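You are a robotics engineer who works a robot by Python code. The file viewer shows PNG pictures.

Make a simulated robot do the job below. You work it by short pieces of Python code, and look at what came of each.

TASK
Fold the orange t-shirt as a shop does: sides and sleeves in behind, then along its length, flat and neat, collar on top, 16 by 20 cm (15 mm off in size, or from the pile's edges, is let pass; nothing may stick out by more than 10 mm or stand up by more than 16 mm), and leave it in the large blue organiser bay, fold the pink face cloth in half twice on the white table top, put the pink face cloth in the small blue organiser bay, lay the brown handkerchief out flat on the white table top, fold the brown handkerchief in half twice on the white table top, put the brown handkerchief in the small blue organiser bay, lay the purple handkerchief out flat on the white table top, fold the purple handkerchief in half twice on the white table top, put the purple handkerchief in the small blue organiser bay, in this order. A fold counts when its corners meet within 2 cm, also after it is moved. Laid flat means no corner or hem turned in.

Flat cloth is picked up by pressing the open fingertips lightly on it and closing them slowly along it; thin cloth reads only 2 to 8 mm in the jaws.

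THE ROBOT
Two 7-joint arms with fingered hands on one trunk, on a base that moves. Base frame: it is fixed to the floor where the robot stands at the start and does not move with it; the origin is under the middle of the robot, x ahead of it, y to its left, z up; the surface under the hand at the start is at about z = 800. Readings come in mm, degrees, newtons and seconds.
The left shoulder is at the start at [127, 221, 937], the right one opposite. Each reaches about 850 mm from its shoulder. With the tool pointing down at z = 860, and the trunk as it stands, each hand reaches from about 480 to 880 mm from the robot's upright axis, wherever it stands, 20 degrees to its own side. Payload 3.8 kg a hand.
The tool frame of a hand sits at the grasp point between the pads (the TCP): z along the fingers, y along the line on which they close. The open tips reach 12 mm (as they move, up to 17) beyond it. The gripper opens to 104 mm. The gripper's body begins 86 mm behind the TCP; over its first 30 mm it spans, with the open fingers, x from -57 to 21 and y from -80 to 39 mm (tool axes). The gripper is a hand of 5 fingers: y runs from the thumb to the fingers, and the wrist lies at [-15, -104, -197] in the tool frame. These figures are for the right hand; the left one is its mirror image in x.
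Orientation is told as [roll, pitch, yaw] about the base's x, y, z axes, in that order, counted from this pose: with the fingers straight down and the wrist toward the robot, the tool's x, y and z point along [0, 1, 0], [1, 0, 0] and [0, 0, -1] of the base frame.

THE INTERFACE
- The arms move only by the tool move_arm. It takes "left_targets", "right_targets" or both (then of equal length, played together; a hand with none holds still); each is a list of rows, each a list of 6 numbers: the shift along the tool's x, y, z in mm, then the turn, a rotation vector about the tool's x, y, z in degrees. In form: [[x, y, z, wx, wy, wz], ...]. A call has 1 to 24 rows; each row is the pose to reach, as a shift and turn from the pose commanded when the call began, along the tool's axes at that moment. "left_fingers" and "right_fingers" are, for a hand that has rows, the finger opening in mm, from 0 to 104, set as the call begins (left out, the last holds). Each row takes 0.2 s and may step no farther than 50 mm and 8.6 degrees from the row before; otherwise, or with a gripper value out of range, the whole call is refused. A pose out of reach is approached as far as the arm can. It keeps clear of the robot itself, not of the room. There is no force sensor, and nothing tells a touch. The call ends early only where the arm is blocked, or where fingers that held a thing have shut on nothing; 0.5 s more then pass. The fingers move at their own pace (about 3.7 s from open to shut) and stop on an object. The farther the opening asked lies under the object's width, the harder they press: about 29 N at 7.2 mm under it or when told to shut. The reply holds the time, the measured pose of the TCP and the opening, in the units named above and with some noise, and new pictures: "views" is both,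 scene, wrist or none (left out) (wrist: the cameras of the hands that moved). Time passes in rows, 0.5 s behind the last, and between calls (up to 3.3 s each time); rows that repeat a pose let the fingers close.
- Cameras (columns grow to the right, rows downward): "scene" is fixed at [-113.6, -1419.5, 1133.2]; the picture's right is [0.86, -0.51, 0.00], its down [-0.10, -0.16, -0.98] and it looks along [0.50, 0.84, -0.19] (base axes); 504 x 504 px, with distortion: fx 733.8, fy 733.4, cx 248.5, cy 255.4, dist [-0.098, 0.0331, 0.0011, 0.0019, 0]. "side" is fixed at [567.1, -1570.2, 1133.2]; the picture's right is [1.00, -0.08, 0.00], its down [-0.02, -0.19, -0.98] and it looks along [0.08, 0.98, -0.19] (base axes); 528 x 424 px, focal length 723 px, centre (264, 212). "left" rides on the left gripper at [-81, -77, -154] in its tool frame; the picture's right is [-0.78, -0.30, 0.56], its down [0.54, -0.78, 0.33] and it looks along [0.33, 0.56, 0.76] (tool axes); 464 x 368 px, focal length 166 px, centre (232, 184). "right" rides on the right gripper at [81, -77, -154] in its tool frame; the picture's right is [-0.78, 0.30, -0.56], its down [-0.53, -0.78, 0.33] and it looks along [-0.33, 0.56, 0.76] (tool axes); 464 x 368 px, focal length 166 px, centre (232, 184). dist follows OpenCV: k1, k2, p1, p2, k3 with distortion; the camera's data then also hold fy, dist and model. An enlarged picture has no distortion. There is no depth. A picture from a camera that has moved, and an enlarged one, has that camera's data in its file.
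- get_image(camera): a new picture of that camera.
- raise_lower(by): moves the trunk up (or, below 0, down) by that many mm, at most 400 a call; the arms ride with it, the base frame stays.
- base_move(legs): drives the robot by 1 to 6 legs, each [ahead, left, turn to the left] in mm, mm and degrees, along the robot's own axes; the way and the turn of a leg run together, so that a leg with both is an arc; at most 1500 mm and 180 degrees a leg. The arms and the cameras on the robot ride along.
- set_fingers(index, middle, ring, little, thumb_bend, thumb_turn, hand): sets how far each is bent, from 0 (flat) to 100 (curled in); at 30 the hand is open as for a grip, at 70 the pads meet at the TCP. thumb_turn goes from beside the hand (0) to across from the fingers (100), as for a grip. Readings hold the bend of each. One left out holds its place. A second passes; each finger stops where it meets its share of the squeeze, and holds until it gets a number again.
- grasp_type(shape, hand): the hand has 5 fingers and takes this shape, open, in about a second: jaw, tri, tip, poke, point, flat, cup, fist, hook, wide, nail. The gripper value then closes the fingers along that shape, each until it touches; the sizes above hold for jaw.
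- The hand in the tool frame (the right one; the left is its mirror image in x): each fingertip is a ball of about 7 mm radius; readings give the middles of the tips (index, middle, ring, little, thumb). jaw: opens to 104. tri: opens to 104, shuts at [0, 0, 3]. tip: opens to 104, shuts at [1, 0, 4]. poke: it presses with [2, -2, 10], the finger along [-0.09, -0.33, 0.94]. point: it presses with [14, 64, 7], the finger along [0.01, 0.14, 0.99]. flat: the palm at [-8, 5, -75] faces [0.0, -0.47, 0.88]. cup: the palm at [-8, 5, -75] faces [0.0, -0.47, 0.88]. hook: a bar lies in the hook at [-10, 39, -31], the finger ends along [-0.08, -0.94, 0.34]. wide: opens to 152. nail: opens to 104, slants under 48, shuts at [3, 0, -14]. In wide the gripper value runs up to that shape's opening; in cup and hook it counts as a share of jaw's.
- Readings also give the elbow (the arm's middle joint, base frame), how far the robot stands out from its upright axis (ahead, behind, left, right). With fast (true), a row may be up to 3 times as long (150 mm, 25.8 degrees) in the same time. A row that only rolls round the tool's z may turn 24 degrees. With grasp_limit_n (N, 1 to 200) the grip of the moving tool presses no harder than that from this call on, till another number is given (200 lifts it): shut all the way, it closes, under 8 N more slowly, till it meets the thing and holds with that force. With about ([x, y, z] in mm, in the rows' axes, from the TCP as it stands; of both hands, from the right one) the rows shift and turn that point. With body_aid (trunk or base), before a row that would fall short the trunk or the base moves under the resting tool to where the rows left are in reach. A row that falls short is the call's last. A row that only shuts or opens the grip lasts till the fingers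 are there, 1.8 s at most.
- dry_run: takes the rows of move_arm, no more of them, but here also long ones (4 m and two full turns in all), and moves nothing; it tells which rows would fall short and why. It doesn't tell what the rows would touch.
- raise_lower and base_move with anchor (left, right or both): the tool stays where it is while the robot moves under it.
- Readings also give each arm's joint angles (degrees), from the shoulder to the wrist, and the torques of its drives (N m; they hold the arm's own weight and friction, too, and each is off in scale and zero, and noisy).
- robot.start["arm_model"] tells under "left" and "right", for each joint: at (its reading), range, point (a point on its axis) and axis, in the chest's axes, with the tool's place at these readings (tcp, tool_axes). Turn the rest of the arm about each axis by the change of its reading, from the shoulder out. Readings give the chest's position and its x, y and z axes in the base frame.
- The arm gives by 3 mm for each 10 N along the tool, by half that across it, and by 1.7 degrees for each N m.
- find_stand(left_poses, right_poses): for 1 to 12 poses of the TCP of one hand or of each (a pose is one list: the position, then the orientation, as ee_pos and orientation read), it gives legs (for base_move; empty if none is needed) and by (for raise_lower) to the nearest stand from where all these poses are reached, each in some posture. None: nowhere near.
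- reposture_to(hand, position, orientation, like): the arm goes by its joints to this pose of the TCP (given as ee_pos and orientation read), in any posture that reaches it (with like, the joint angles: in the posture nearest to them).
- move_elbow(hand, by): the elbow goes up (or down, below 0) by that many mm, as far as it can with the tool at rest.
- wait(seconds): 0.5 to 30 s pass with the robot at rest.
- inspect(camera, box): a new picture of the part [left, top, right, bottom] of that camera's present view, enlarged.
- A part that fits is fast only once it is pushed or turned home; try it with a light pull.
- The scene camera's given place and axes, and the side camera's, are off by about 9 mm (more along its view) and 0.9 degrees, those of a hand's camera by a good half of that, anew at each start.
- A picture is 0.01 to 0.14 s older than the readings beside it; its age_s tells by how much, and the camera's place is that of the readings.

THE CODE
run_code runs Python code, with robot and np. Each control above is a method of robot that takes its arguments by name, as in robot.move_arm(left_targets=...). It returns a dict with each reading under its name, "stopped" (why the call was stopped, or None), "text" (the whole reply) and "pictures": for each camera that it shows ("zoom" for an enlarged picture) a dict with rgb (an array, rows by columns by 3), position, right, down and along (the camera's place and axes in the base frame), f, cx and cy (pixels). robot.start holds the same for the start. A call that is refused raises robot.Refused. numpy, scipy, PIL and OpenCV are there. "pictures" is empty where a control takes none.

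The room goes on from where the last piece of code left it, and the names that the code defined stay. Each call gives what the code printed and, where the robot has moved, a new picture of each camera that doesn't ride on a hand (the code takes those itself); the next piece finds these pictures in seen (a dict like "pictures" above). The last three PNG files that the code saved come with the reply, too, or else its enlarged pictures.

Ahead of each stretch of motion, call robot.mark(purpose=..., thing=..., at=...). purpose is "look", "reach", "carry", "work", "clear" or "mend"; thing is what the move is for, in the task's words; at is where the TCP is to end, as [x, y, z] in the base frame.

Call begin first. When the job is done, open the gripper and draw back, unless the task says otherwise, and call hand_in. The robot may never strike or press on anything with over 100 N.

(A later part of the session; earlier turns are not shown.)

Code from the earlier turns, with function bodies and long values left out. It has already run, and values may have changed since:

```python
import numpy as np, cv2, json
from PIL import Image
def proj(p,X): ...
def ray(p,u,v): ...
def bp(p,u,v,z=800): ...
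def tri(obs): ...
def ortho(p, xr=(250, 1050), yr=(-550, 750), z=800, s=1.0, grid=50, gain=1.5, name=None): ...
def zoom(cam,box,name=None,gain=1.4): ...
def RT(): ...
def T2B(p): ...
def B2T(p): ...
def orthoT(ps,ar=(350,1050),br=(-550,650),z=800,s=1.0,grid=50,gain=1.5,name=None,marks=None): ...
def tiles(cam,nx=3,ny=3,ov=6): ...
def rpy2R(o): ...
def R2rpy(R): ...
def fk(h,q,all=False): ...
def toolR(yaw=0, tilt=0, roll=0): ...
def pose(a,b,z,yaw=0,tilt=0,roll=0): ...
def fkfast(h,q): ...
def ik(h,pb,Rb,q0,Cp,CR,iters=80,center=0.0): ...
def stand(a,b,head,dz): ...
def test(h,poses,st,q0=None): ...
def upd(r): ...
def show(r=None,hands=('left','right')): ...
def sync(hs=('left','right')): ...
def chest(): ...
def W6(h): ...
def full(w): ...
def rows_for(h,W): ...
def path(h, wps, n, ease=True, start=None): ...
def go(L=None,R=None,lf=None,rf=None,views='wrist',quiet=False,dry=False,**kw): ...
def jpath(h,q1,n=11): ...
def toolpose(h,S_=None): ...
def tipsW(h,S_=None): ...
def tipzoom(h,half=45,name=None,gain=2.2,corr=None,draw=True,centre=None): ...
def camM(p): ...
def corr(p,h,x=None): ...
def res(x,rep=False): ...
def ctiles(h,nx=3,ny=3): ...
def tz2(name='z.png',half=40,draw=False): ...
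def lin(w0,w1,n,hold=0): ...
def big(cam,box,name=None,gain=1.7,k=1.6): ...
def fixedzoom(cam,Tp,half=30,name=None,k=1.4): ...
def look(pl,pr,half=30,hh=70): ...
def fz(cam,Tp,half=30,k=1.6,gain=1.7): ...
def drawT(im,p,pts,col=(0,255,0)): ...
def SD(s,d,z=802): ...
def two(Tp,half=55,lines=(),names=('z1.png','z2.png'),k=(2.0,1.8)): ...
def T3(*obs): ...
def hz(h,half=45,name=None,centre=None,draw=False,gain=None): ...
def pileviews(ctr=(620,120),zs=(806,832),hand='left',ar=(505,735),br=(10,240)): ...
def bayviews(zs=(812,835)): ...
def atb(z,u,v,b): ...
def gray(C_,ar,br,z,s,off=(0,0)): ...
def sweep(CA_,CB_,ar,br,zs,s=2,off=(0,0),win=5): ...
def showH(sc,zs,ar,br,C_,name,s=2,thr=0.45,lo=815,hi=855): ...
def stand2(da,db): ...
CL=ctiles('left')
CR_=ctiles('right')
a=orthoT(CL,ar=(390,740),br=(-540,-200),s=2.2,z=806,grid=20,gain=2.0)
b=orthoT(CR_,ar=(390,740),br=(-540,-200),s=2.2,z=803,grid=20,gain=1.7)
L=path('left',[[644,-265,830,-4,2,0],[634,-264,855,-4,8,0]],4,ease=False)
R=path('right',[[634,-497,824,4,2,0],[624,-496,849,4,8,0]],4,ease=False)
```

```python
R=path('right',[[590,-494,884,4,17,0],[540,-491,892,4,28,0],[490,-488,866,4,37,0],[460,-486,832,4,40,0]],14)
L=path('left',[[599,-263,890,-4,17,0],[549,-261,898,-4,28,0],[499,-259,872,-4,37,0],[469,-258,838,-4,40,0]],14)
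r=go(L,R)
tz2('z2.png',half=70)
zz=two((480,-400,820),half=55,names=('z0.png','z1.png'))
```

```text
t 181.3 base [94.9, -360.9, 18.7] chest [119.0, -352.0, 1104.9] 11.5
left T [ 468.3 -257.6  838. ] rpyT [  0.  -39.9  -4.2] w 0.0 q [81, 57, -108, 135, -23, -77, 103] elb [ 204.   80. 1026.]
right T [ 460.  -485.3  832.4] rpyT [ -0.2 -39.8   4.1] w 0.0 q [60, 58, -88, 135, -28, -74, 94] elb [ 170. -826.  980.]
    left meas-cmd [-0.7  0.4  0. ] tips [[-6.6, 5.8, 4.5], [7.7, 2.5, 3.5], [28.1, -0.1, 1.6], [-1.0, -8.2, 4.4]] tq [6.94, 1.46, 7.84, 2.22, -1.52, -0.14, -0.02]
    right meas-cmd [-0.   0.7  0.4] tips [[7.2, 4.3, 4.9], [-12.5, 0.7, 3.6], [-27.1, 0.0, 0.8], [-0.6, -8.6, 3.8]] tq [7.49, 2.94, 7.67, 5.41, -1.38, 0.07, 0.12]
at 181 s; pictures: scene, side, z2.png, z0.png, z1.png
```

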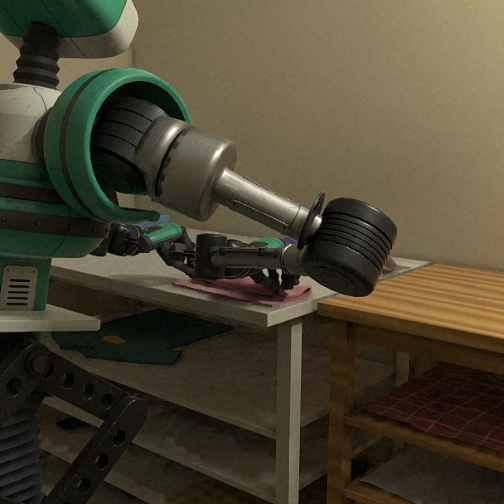

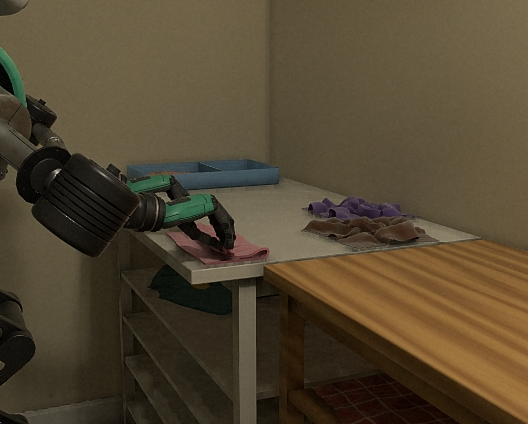

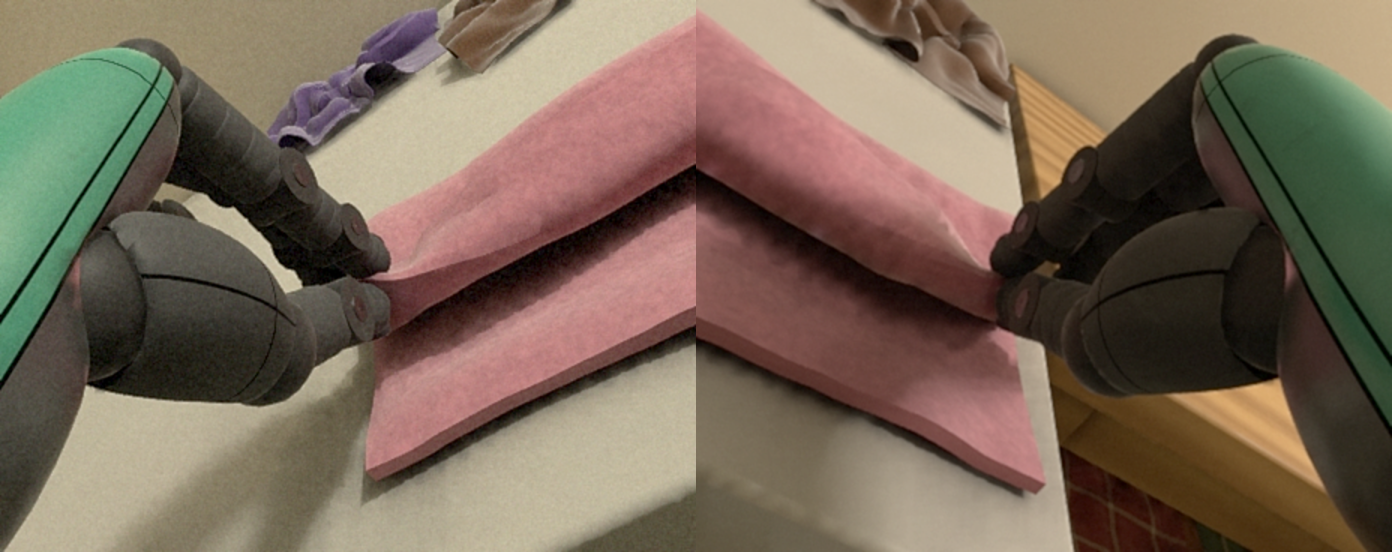

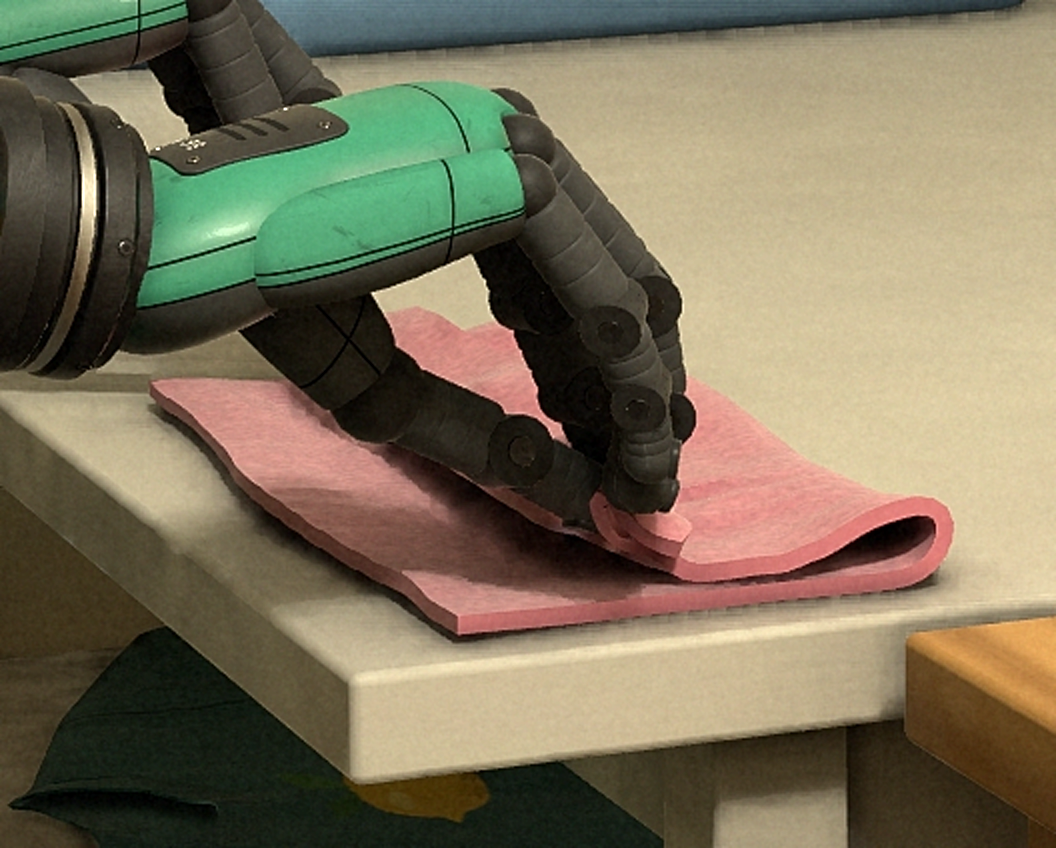

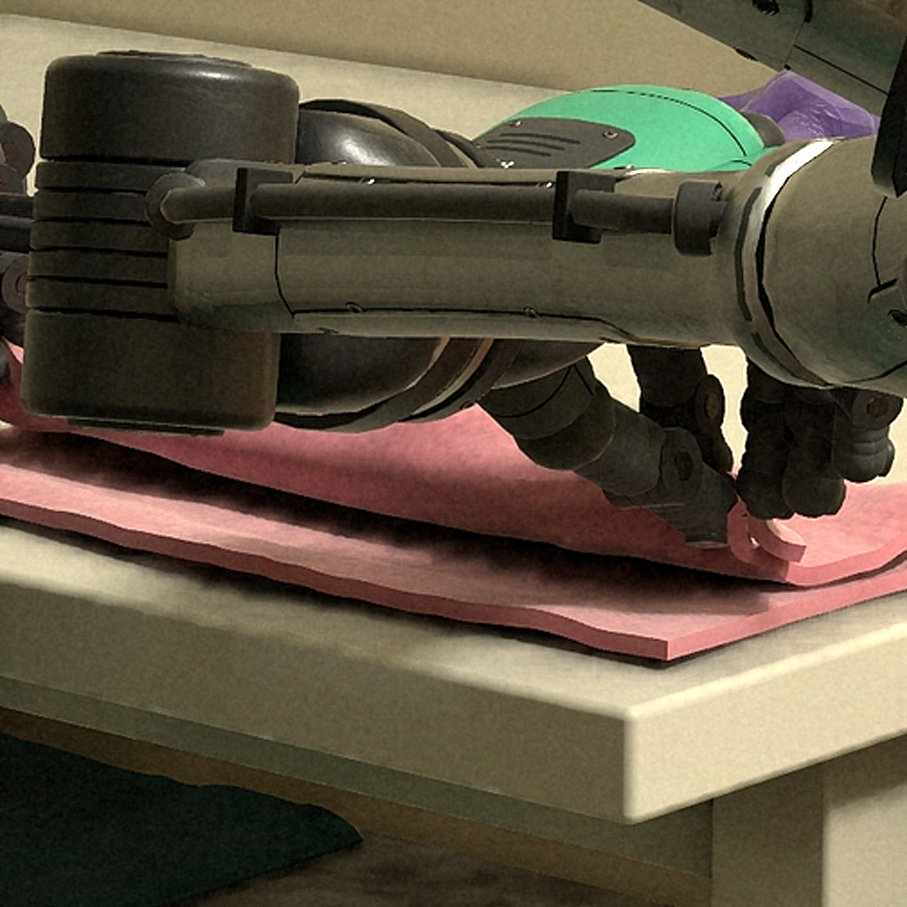

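```python
zs,zc=zz
print(T3((zs,458,623),(zc,667,650)),T3((zs,683,548),(zc,801,552)),T3((zs,682,572),(zc,793,576)))
pts=[(458,623),(700,600),(900,578),(930,562),(944,530),(930,508),(890,510),(830,545),(770,563),(690,572),(620,540),(598,510),(597,497),(620,520),(650,538),(683,548)]
P=np.array([atb(zs,u,v,-503) for u,v in pts]); print(P[:,[0,2]].tolist())
d=np.r_[0,np.cumsum(np.linalg.norm(np.diff(P,axis=0),axis=1))]; print(np.round(d))
CL=ctiles('left');CR_=ctiles('right')
a=orthoT(CL,ar=(390,600),br=(-540,-200),s=2.2,z=810,grid=20,gain=2.0)
b=orthoT(CR_,ar=(390,600),br=(-540,-200),s=2.2,z=804,grid=20,gain=1.7)
Image.fromarray(np.hstack([a,b])).save('z1.png')
```

```text
[ 422.4 -511.   803.3] [array([-0.2, -1. ]), array([0.5, 0.8])]
[ 480.4 -502.8  813. ] [array([-0.2, -1.9]), array([0.6, 1.7])]
[ 481.1 -500.1  806.7] [array([-0.2, -2.6]), array([0.6, 2.4])]
[ 422.37218497 -511.00665006  803.26035682] [ 480.38065783 -502.77804349  812.95678336] [ 481.13727741 -500.05308392  806.66264802]
[[425.0, 801.0], [484.0, 800.0], [535.0, 800.0], [543.0, 803.0], [546.0, 810.0], [543.0, 816.0], [533.0, 816.0], [517.0, 809.0], [502.0, 807.0], [482.0, 807.0], [465.0, 816.0], [459.0, 824.0], [459.0, 827.0], [465.0, 821.0], [472.0, 816.0], [480.0, 813.0]]
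[  0.  59. 110. 119. 126. 133. 143. 160. 175. 195. 215. 225. 228. 236.
 245. 253.]
at 181 s; pictures: z1.png
```

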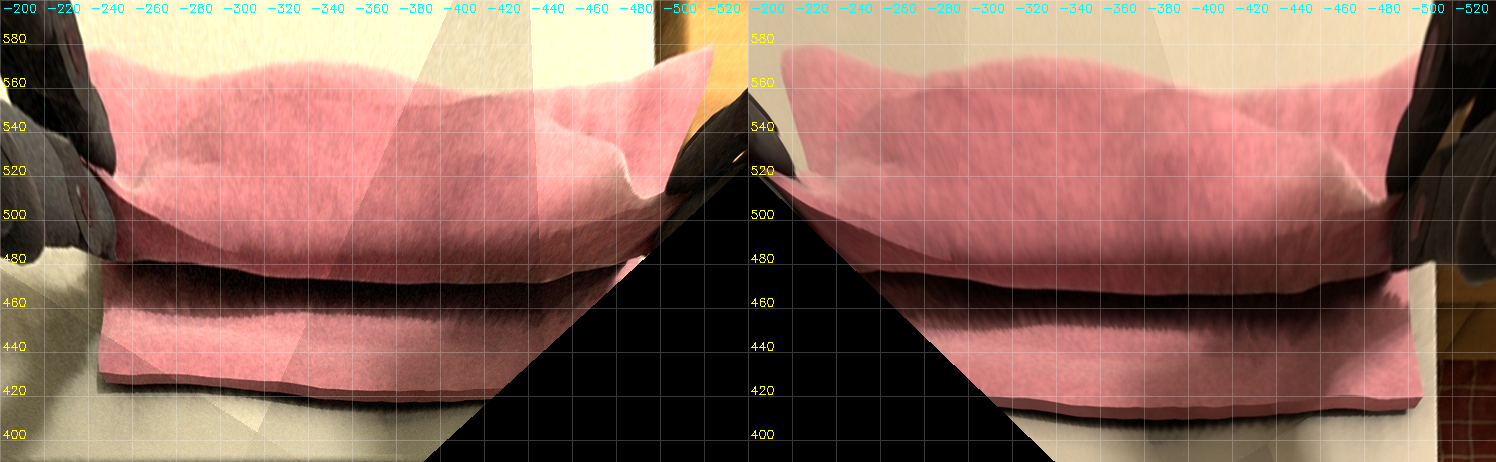

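```python
robot.mark(purpose="clear",thing="pink face cloth",at=T2B([430,-490,880]).tolist())
R=lin([460,-486,832,4,40,0],[457,-488,835,4,40,0],3)+list(path('right',[[442,-488,843,4,37,0],[428,-490,875,4,28,0]],6,start=[457,-488,835,4,40,0]))
L=lin([469,-258,838,-4,40,0],[466,-259,841,-4,40,0],3)+list(path('left',[[451,-259,849,-4,37,0],[437,-257,881,-4,28,0]],6,start=[466,-259,841,-4,40,0]))
r=go(L,R,lf=26,rf=26)
CL=ctiles('left');CR_=ctiles('right')
a=orthoT(CL,ar=(390,600),br=(-540,-200),s=2.2,z=812,grid=20,gain=1.8)
b=orthoT(CR_,ar=(390,600),br=(-540,-200),s=2.2,z=806,grid=20,gain=1.7)
Image.fromarray(np.hstack([a,b])).save('z2.png')
zz=two((480,-400,820),half=55,names=('z0.png','z1.png'))
```

```text
!! clock: 183.4
left_ee_pos: [499.3, -100.3, 873.4]
left_orientation: [-0.3, -29.7, 15.1]
left_width: 27.7
left_shape: jaw
left_bend: [60.0, 60.0, 60.0, 60.0, 59.0, 100.0]
left_fingertips: [[-5.8, 19.2, 3.9], [11.1, 20.3, 3.9], [27.6, 20.8, 1.4], [42.2, 24.0, -12.7], [0.3, -20.4, 3.3]]
left_joint angles: [88.1, 61.1, -102.0, 143.8, -1.0, -78.4, 94.6]
left_joint torques: [6.31, 0.3, 7.57, 1.5, -1.72, -0.09, 0.03]
left_elbow: [157.1, 149.9, 1052.9]
right_ee_pos: [567.3, -320.4, 859.8]
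right_orientation: [0.1, -32.1, 23.0]
right_width: 26.9
right_shape: jaw
right_bend: [59.0, 60.0, 60.0, 60.0, 59.0,
t 183.4 base [94.9, -360.9, 18.7] chest [119.0, -352.1, 1105.1] 11.4
left T [ 439.4 -257.4  873.4] rpyT [ -0.3 -29.7  -3.9] w 27.7 q [88, 61, -102, 144, -1, -78, 95] elb [ 197.   91. 1053.]
right T [ 432.1 -487.6  859.8] rpyT [  0.1 -32.1   4. ] w 26.9 q [63, 62, -83, 144, -12, -78, 87] elb [ 167. -836.  997.]
    left meas-cmd [ 2.4 -0.4 -7.6] tips [[-5.8, 19.2, 3.9], [11.1, 20.3, 3.9], [27.6, 20.8, 1.4], [0.3, -20.4, 3.3]] tq [6.31, 0.3, 7.57, 1.5, -1.72, -0.09, 0.03]
    right meas-cmd [  4.1   2.4 -15.2] tips [[6.7, 21.5, 4.4], [-11.1, 19.8, 3.7], [-26.4, 19.7, 0.2], [0.9, -21.0, 3.1]] tq [7.05, 3.16, 7.89, 5.07, -1.42, 0.16, 0.08]
at 183 s; pictures: scene, side, z2.png, z0.png, z1.png
```

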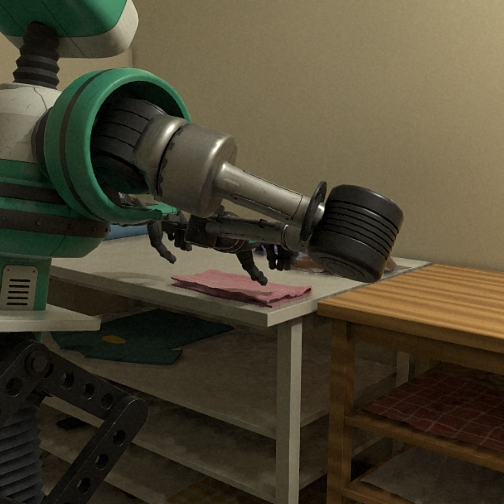

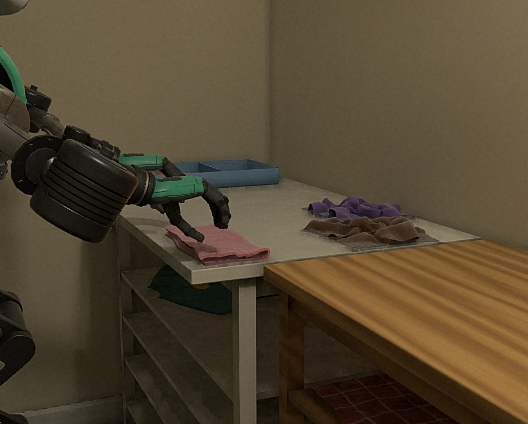

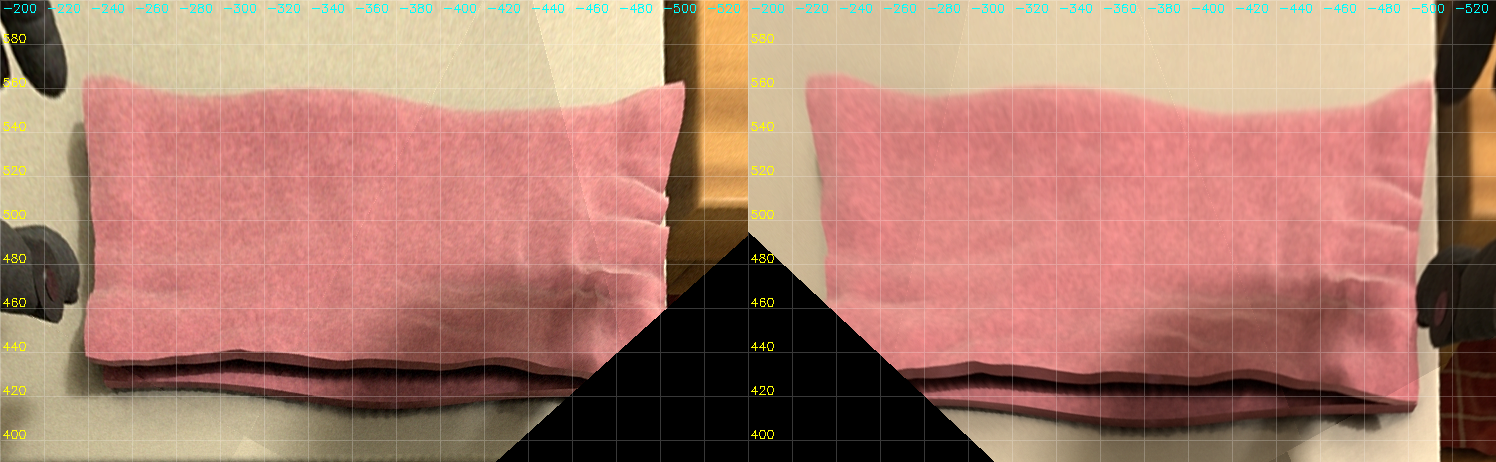

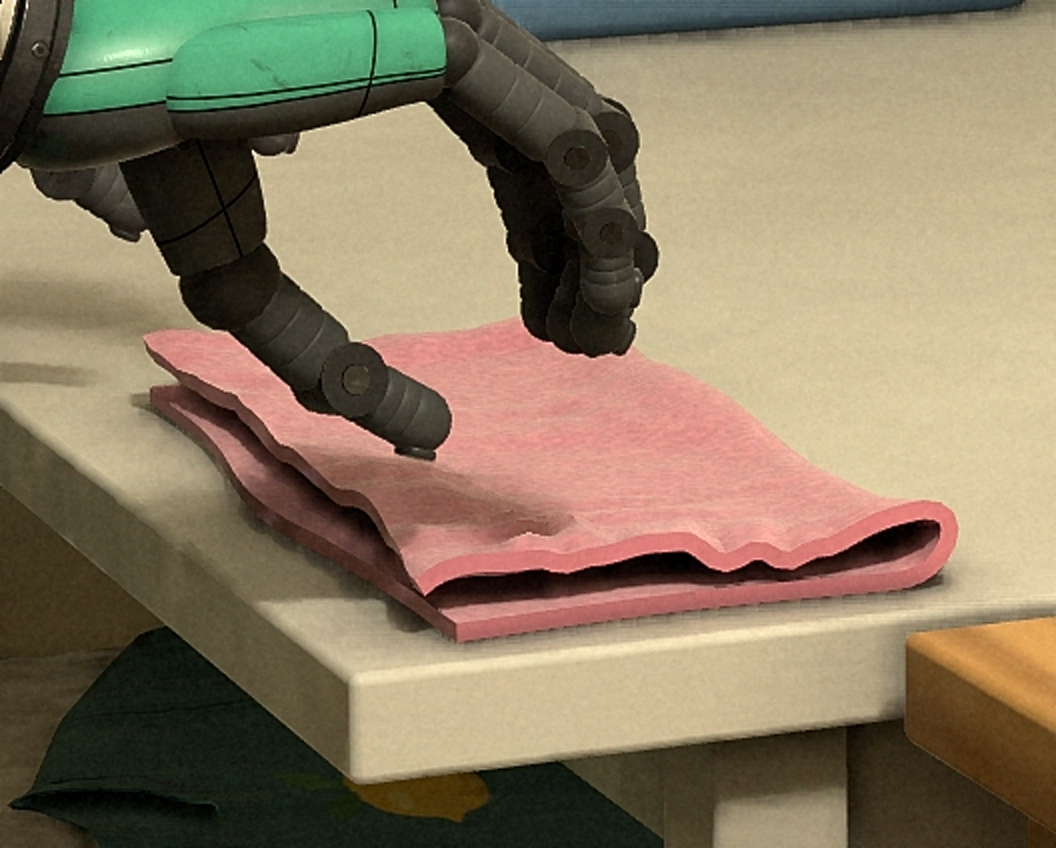

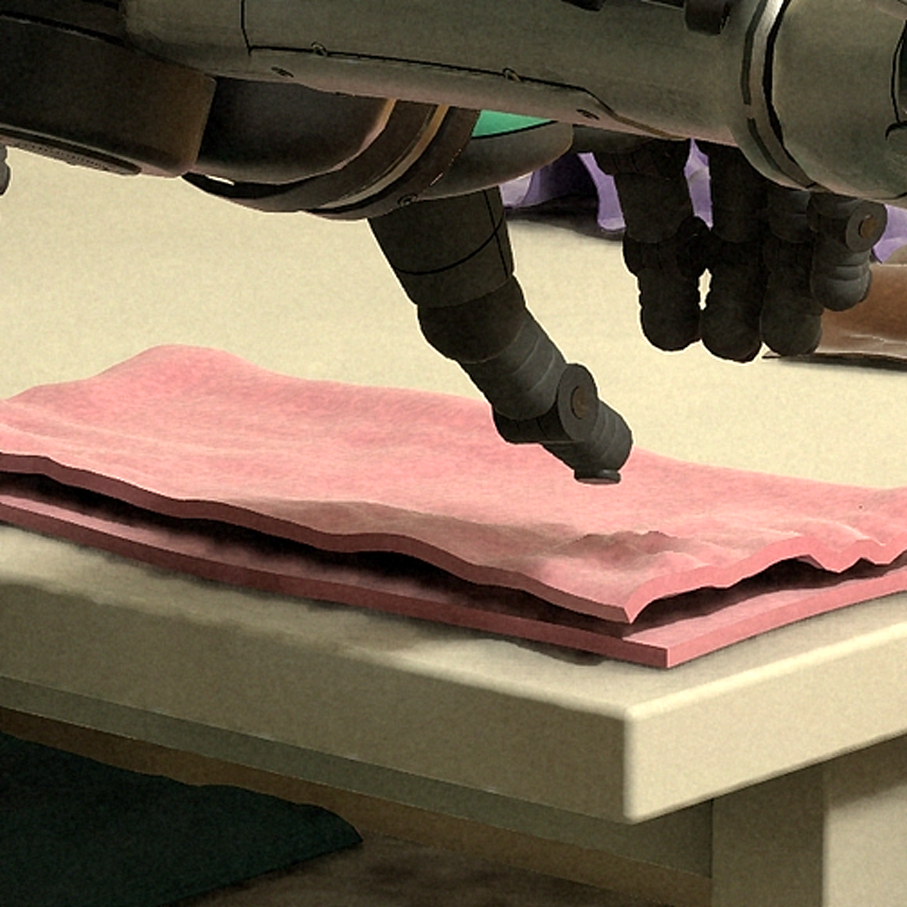

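```python
sync()
robot.mark(purpose="reach",thing="pink face cloth",at=T2B([490,-476,820]).tolist())
R=list(path('right',[[480,-560,900,10,18,0],[570,-690,950,15,0,0]],11)); R+=[R[-1]]*5
L=path('left',[[470,-330,885,-40,15,0],[490,-450,868,-84,2,0],[490,-474,855,-90,1,0]],16)
r=go(L,R,lf=34)
CL=ctiles('left')
a=orthoT(CL,ar=(390,600),br=(-540,-200),s=2.2,z=808,grid=20,gain=1.8)
b=orthoT(CL,ar=(390,600),br=(-540,-200),s=2.2,z=816,grid=20,gain=1.8)
Image.fromarray(np.hstack([a,b])).save('z2.png'); print(B2T(CL[0]['position']))
zz=two((480,-400,820),half=55,names=('z0.png','z1.png'))
```

```text
t 187.2 base [94.9, -360.9, 18.7] chest [118.9, -352.2, 1105.8] 11.4
left T [ 488.  -473.9  856.1] rpyT [ -0.2  -0.8 -89.9] w 35.0 q [100, 17, -96, 79, 112, -51, -36] elb [ 324.  -93. 1088.]
right T [ 569.7 -690.5  950.1] rpyT [-0.1  0.1 15.1] w 26.9 q [91, 68, -70, 96, 79, -65, 13] elb [ 173. -853. 1085.]
    left meas-cmd [-2.   0.1  1.1] tips [[-6.1, 24.3, 4.0], [10.9, 23.8, 4.8], [27.9, 25.0, 1.3], [-0.1, -24.9, 3.3]] tq [11.38, 0.14, 9.71, 0.08, 0.42, 0.54, 0.06]
    right meas-cmd [-0.3 -0.5  0.1] tips [[6.7, 21.5, 4.4], [-11.1, 19.8, 3.7], [-26.4, 19.7, 0.2], [0.9, -21.0, 3.1]] tq [10.99, 2.84, 10.53, 0.63, -0.05, 0.85, 0.09]
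[ 407.83466693 -397.03445566 1009.49146131]
at 187 s; pictures: scene, side, z2.png, z0.png, z1.png
```

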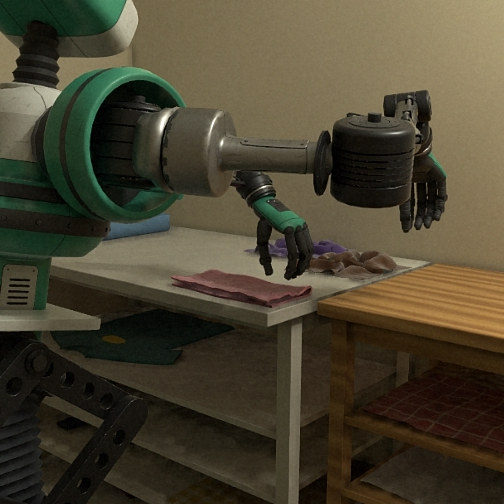

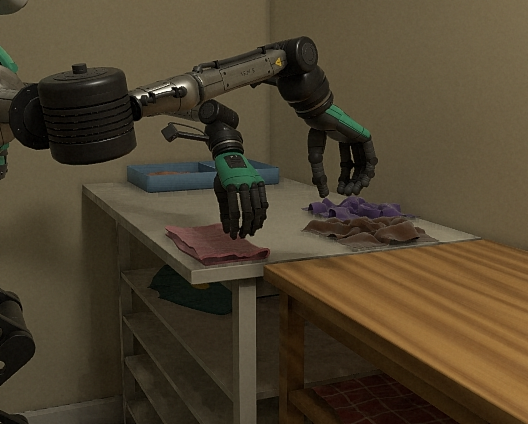

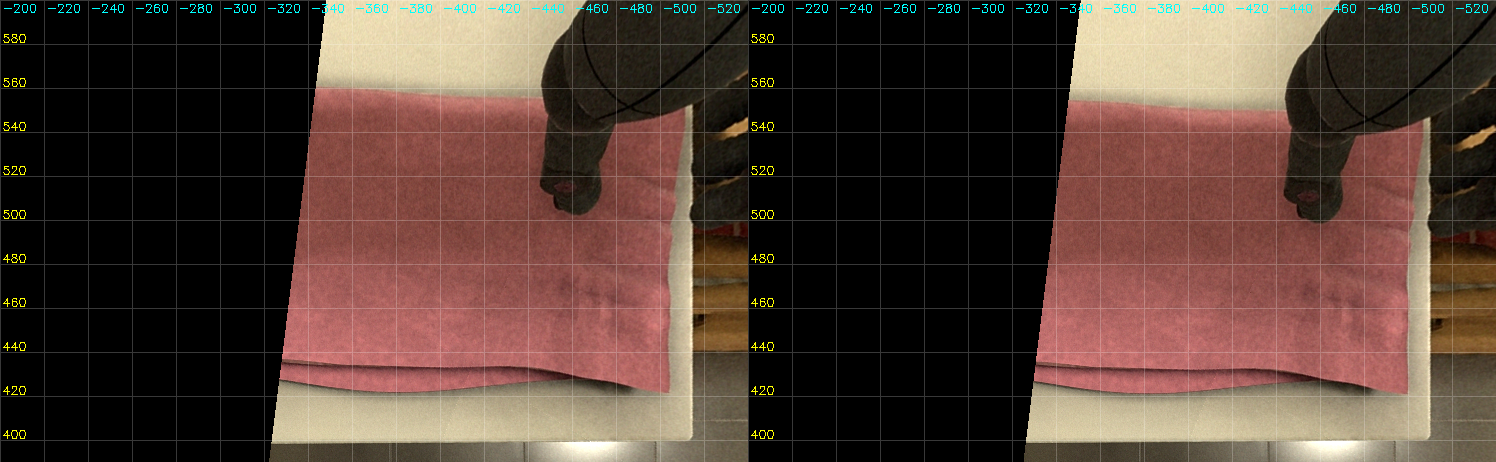

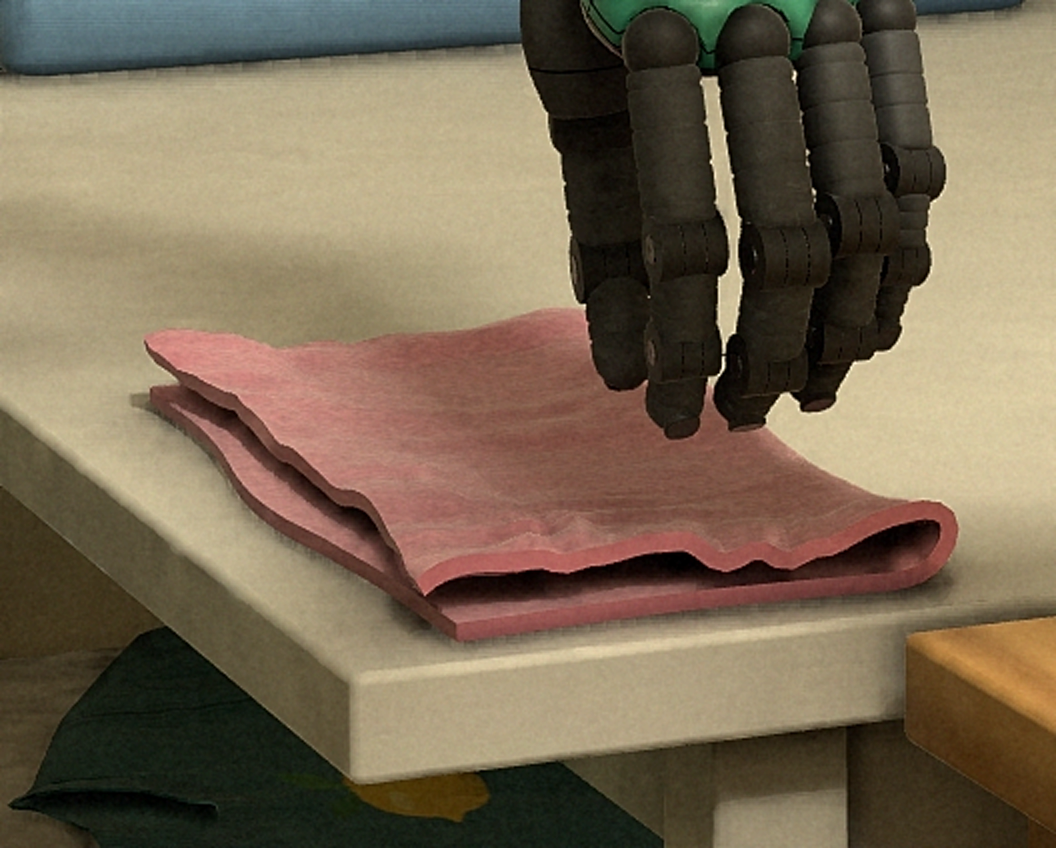

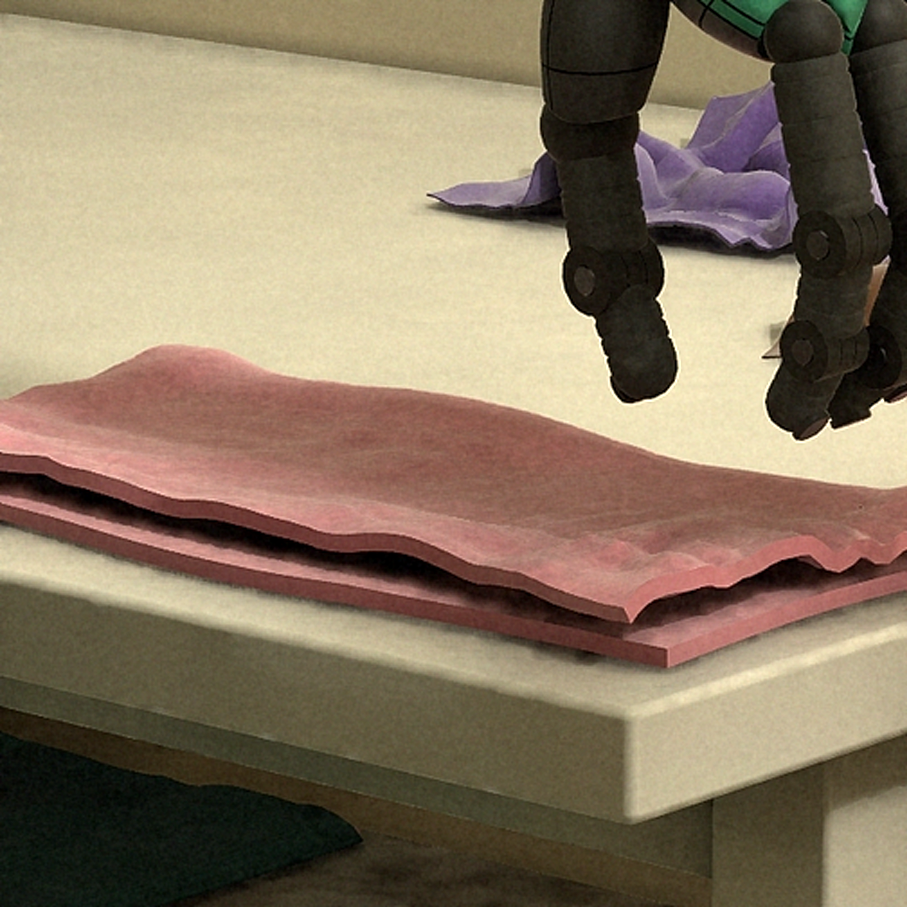

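```python
r=go(L=path('left',[[488,-473,835,-90,1,0],[488,-473,816,-90,1,0]],6))
z,im=hz('left',45,name='z2.png')
zz=two((490,-470,820),half=35,names=('z0.png','z1.png'))
```

```text
t 188.8 base [94.9, -360.9, 18.7] chest [118.8, -352.2, 1105.3] 11.4
left T [ 486.7 -472.4  819.6] rpyT [  0.   -1.  -89.8] w 35.2 q [97, 17, -98, 78, 111, -48, -38] elb [ 324.  -93. 1072.]
    left meas-cmd [-1.3  0.6  3.6] tips [[-5.9, 22.9, 4.1], [10.9, 23.8, 4.8], [27.9, 25.0, 1.3], [1.1, -25.0, 2.1]] tq [9.14, 0.09, 6.18, 0.25, -0.02, 0.04, 0.02]
at 189 s; pictures: scene, side, z2.png, z0.png, z1.png
```

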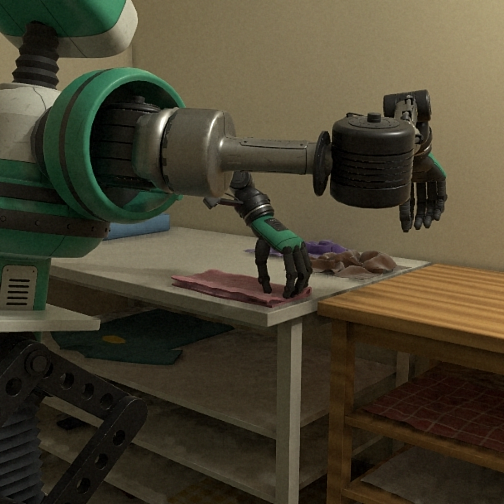

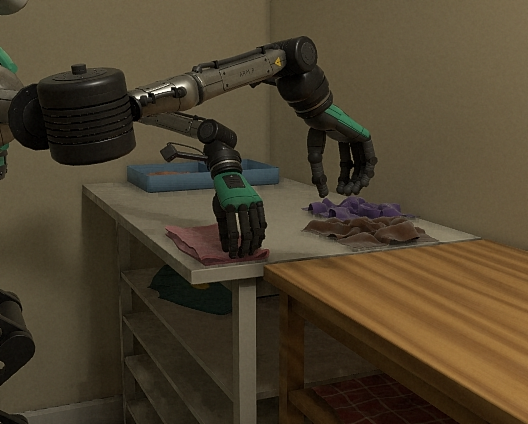

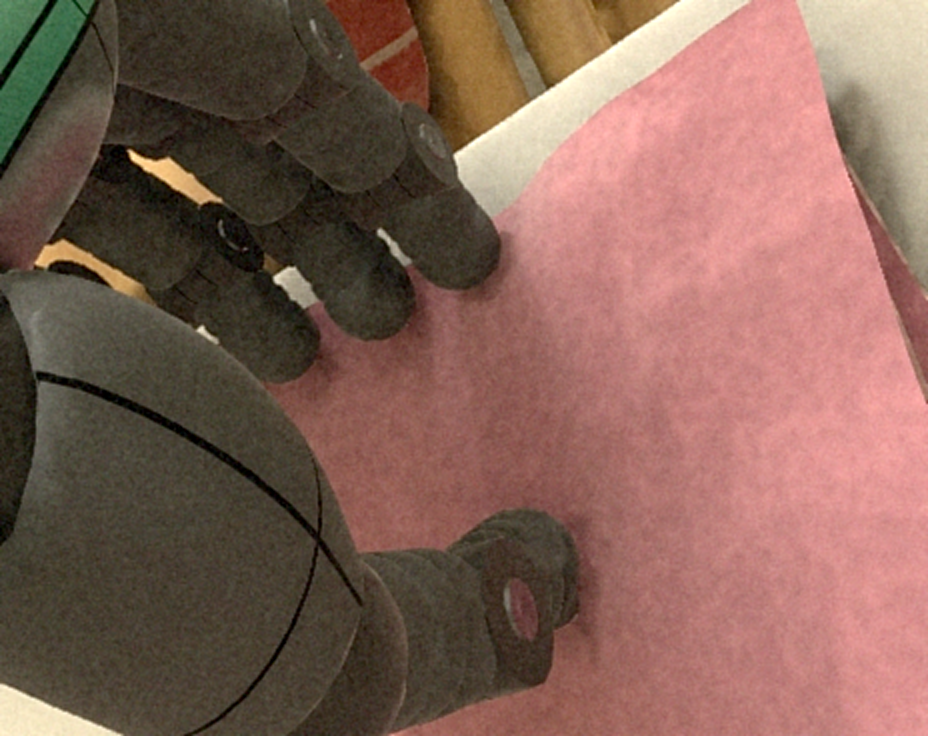

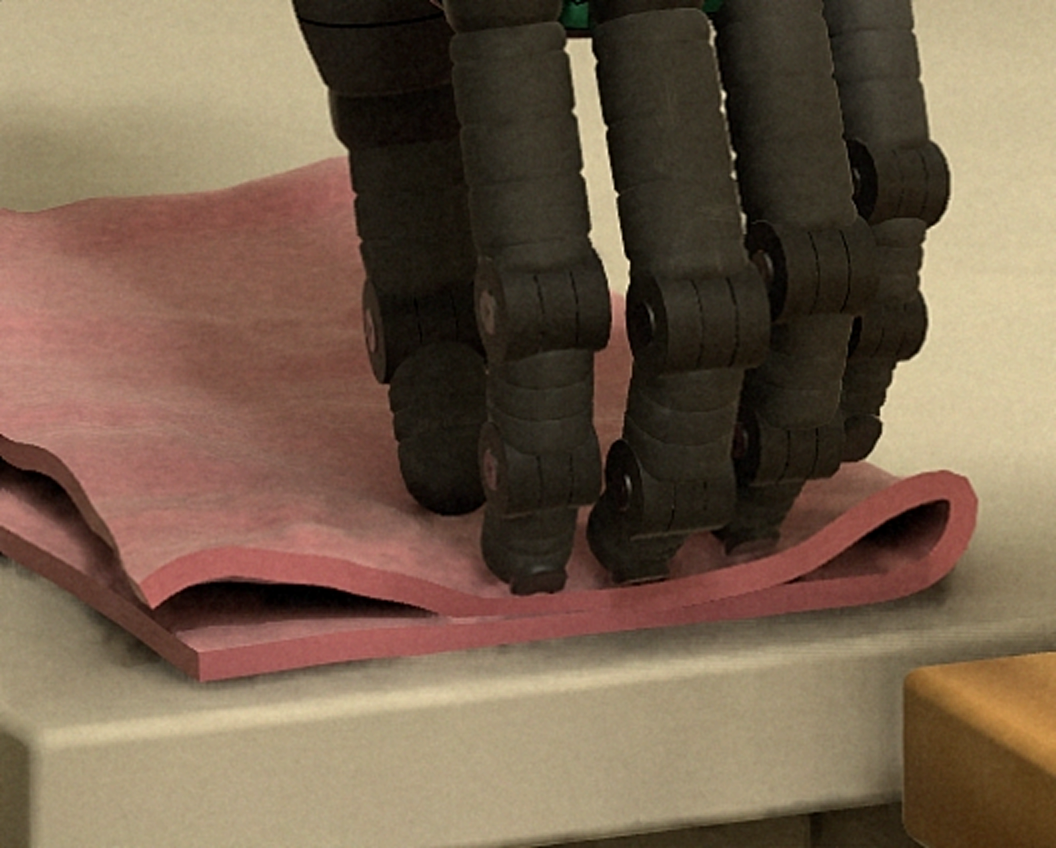

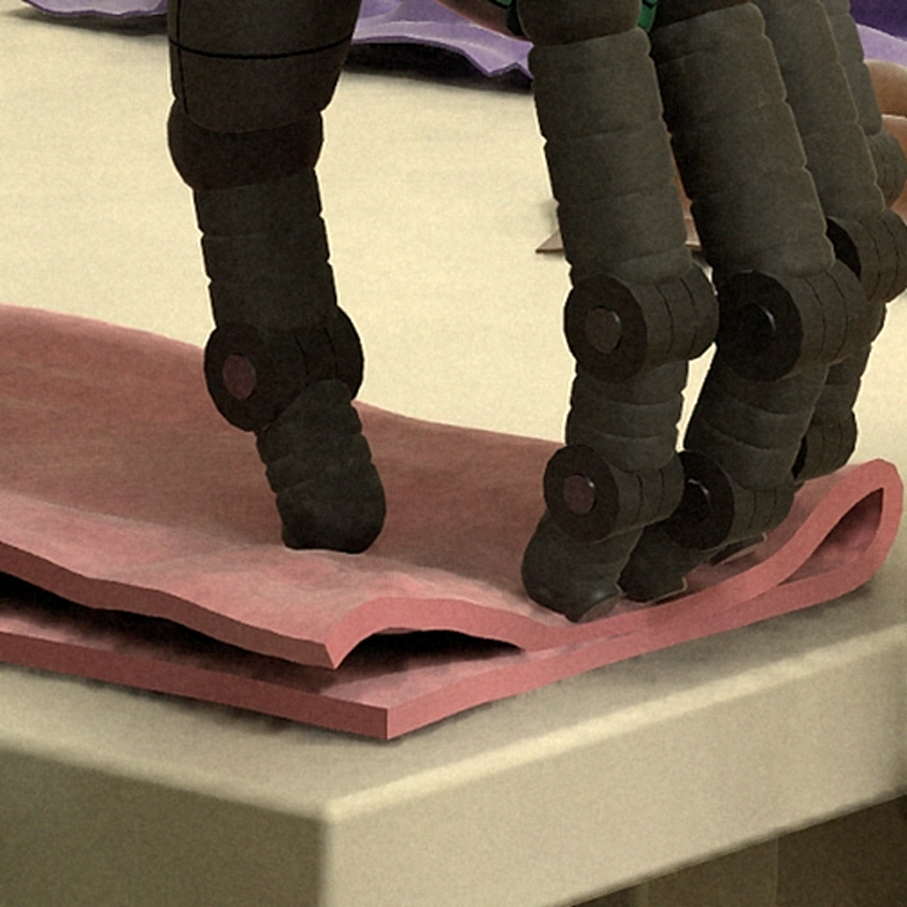

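```python
r=go(L=lin([488,-473,816,-90,1,0],[488,-456,816.5,-90,1,0],7,hold=2),lf=0)
robot.mark(purpose="work",thing="pink face cloth",at=T2B([490,-285,845]).tolist())
r=go(L=path('left',[[488,-453,830,-90,2,0],[488,-443,853,-90,8,0]],4,ease=False))
z,im=hz('left',60,name='z2.png')
zz=two((490,-450,830),half=42,names=('z0.png','z1.png'))
```

```text
t 191.0 base [94.9, -360.9, 18.7] chest [119.0, -352.4, 1105.2] 11.4
left T [ 486.5 -456.7  820.6] rpyT [ -0.   -1.1 -89.8] w 0.0 q [97, 20, -98, 81, 110, -48, -39] elb [ 321.  -79. 1072.]
    left meas-cmd [-1.5 -0.7  4.1] tips [[-5.1, 8.4, 3.7], [10.7, 5.4, 3.7], [27.0, 0.8, 0.7], [0.5, -10.5, 2.9]] tq [8.58, 0.96, 5.95, -0.3, -0.26, -0.18, -0.03]
t 192.4 base [94.9, -360.9, 18.7] chest [119.2, -352.2, 1105.0] 11.4
left T [ 486.6 -441.8  854.3] rpyT [  0.   -7.6 -90. ] w 0.0 q [97, 27, -94, 86, 115, -47, -44] elb [ 310.  -46. 1073.]
    left meas-cmd [-1.4  1.2  1.3] tips [[-5.5, 8.3, 4.5], [12.2, 4.8, 3.6], [26.9, 0.2, 1.4], [0.4, -9.5, 3.1]] tq [10.53, -0.56, 10.46, 0.01, 0.8, 0.4, 0.01]
at 192 s; pictures: scene, side, z2.png, z0.png, z1.png
```

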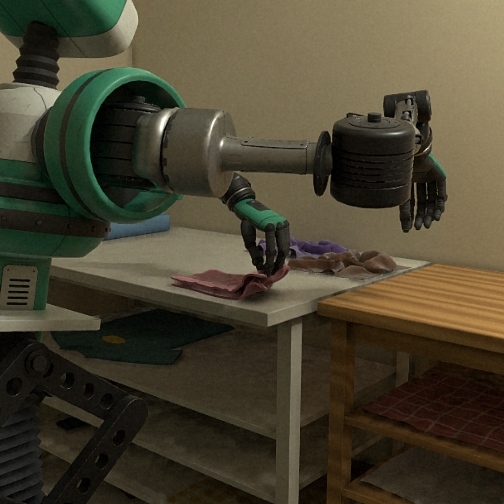

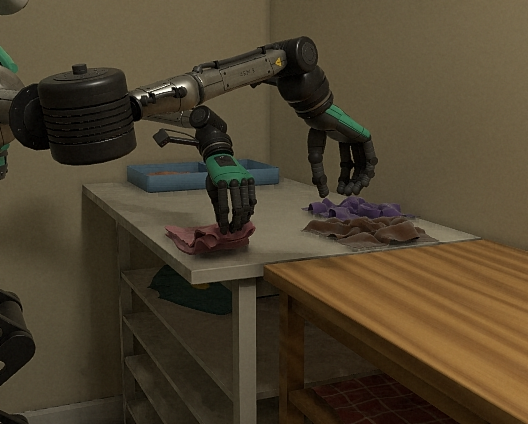

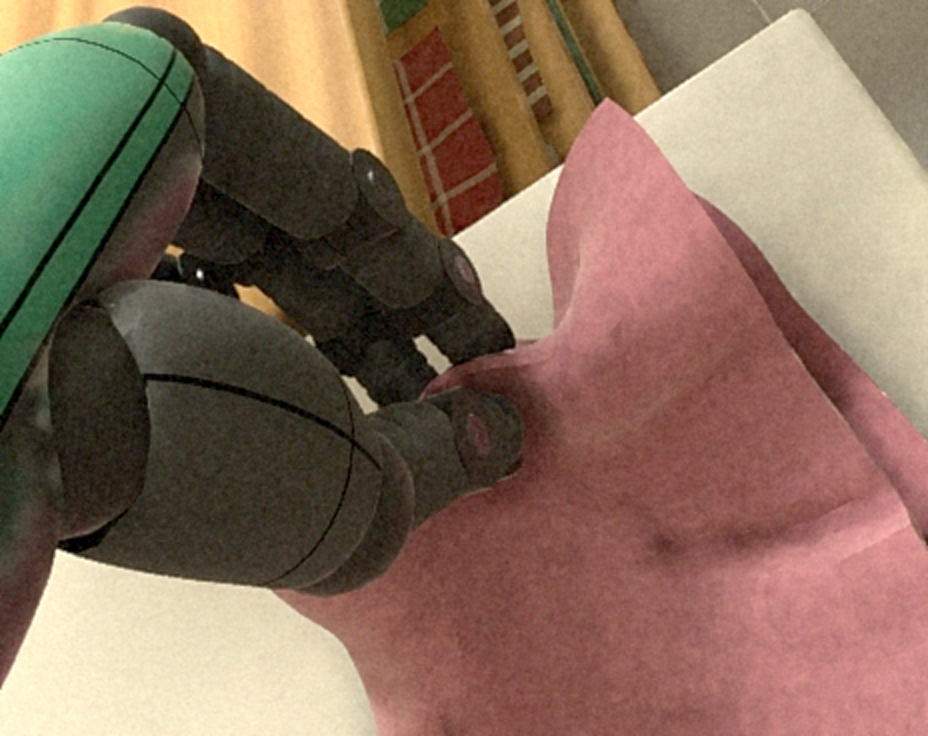

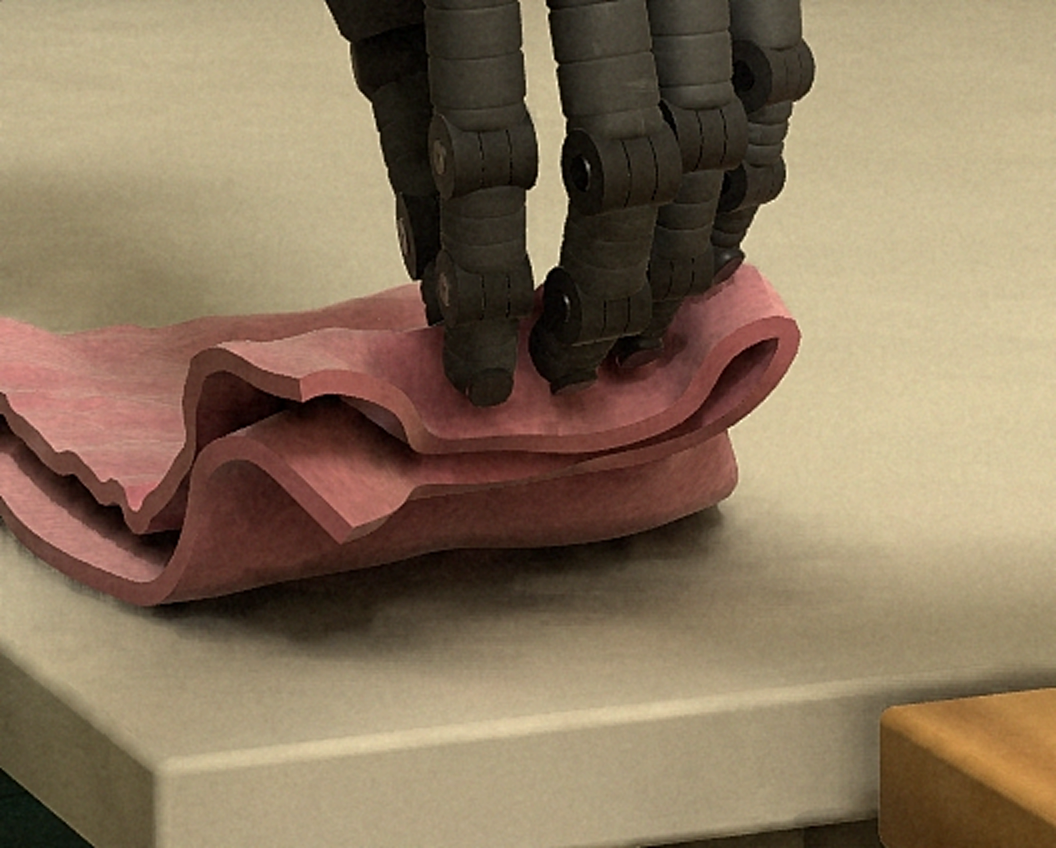

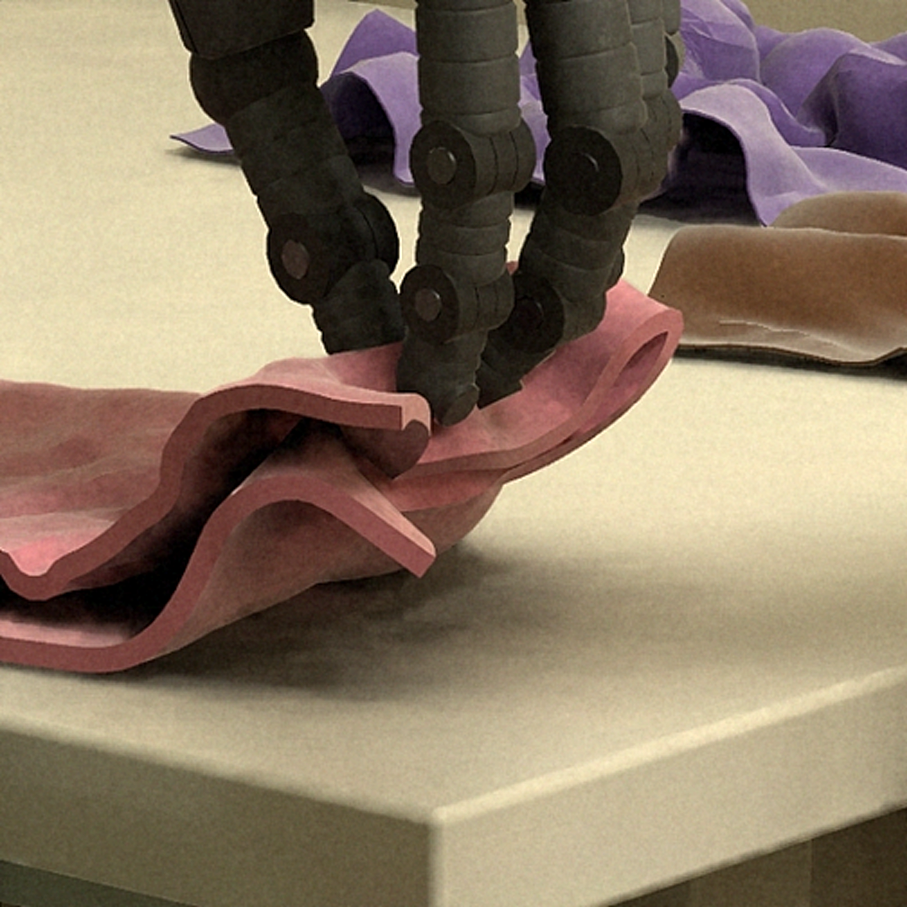

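```python
L=path('left',[[488,-410,888,-90,17,0],[489,-365,898,-90,28,0],[490,-320,878,-90,37,0],[491,-291,847,-90,40,0]],14)
r=go(L)
z,im=hz('left',80,name='z2.png')
zz=two((490,-310,825),half=42,names=('z0.png','z1.png'))
```

```text
t 195.5 base [94.9, -360.9, 18.7] chest [119.2, -352.2, 1104.7] 11.4
left T [ 489.5 -290.2  848. ] rpyT [  0.2 -39.6 -90.1] w 0.0 q [62, 50, -61, 85, 144, -60, -88] elb [208.  54. 975.]
    left meas-cmd [-1.5  0.8  1. ] tips [[-4.4, 10.2, 5.6], [13.2, 5.8, 5.0], [26.9, 0.2, 1.4], [-0.1, -7.3, 2.8]] tq [9.12, 2.42, 9.15, 1.82, 1.39, 0.0, 0.01]
at 195 s; pictures: scene, side, z2.png, z0.png, z1.png
```

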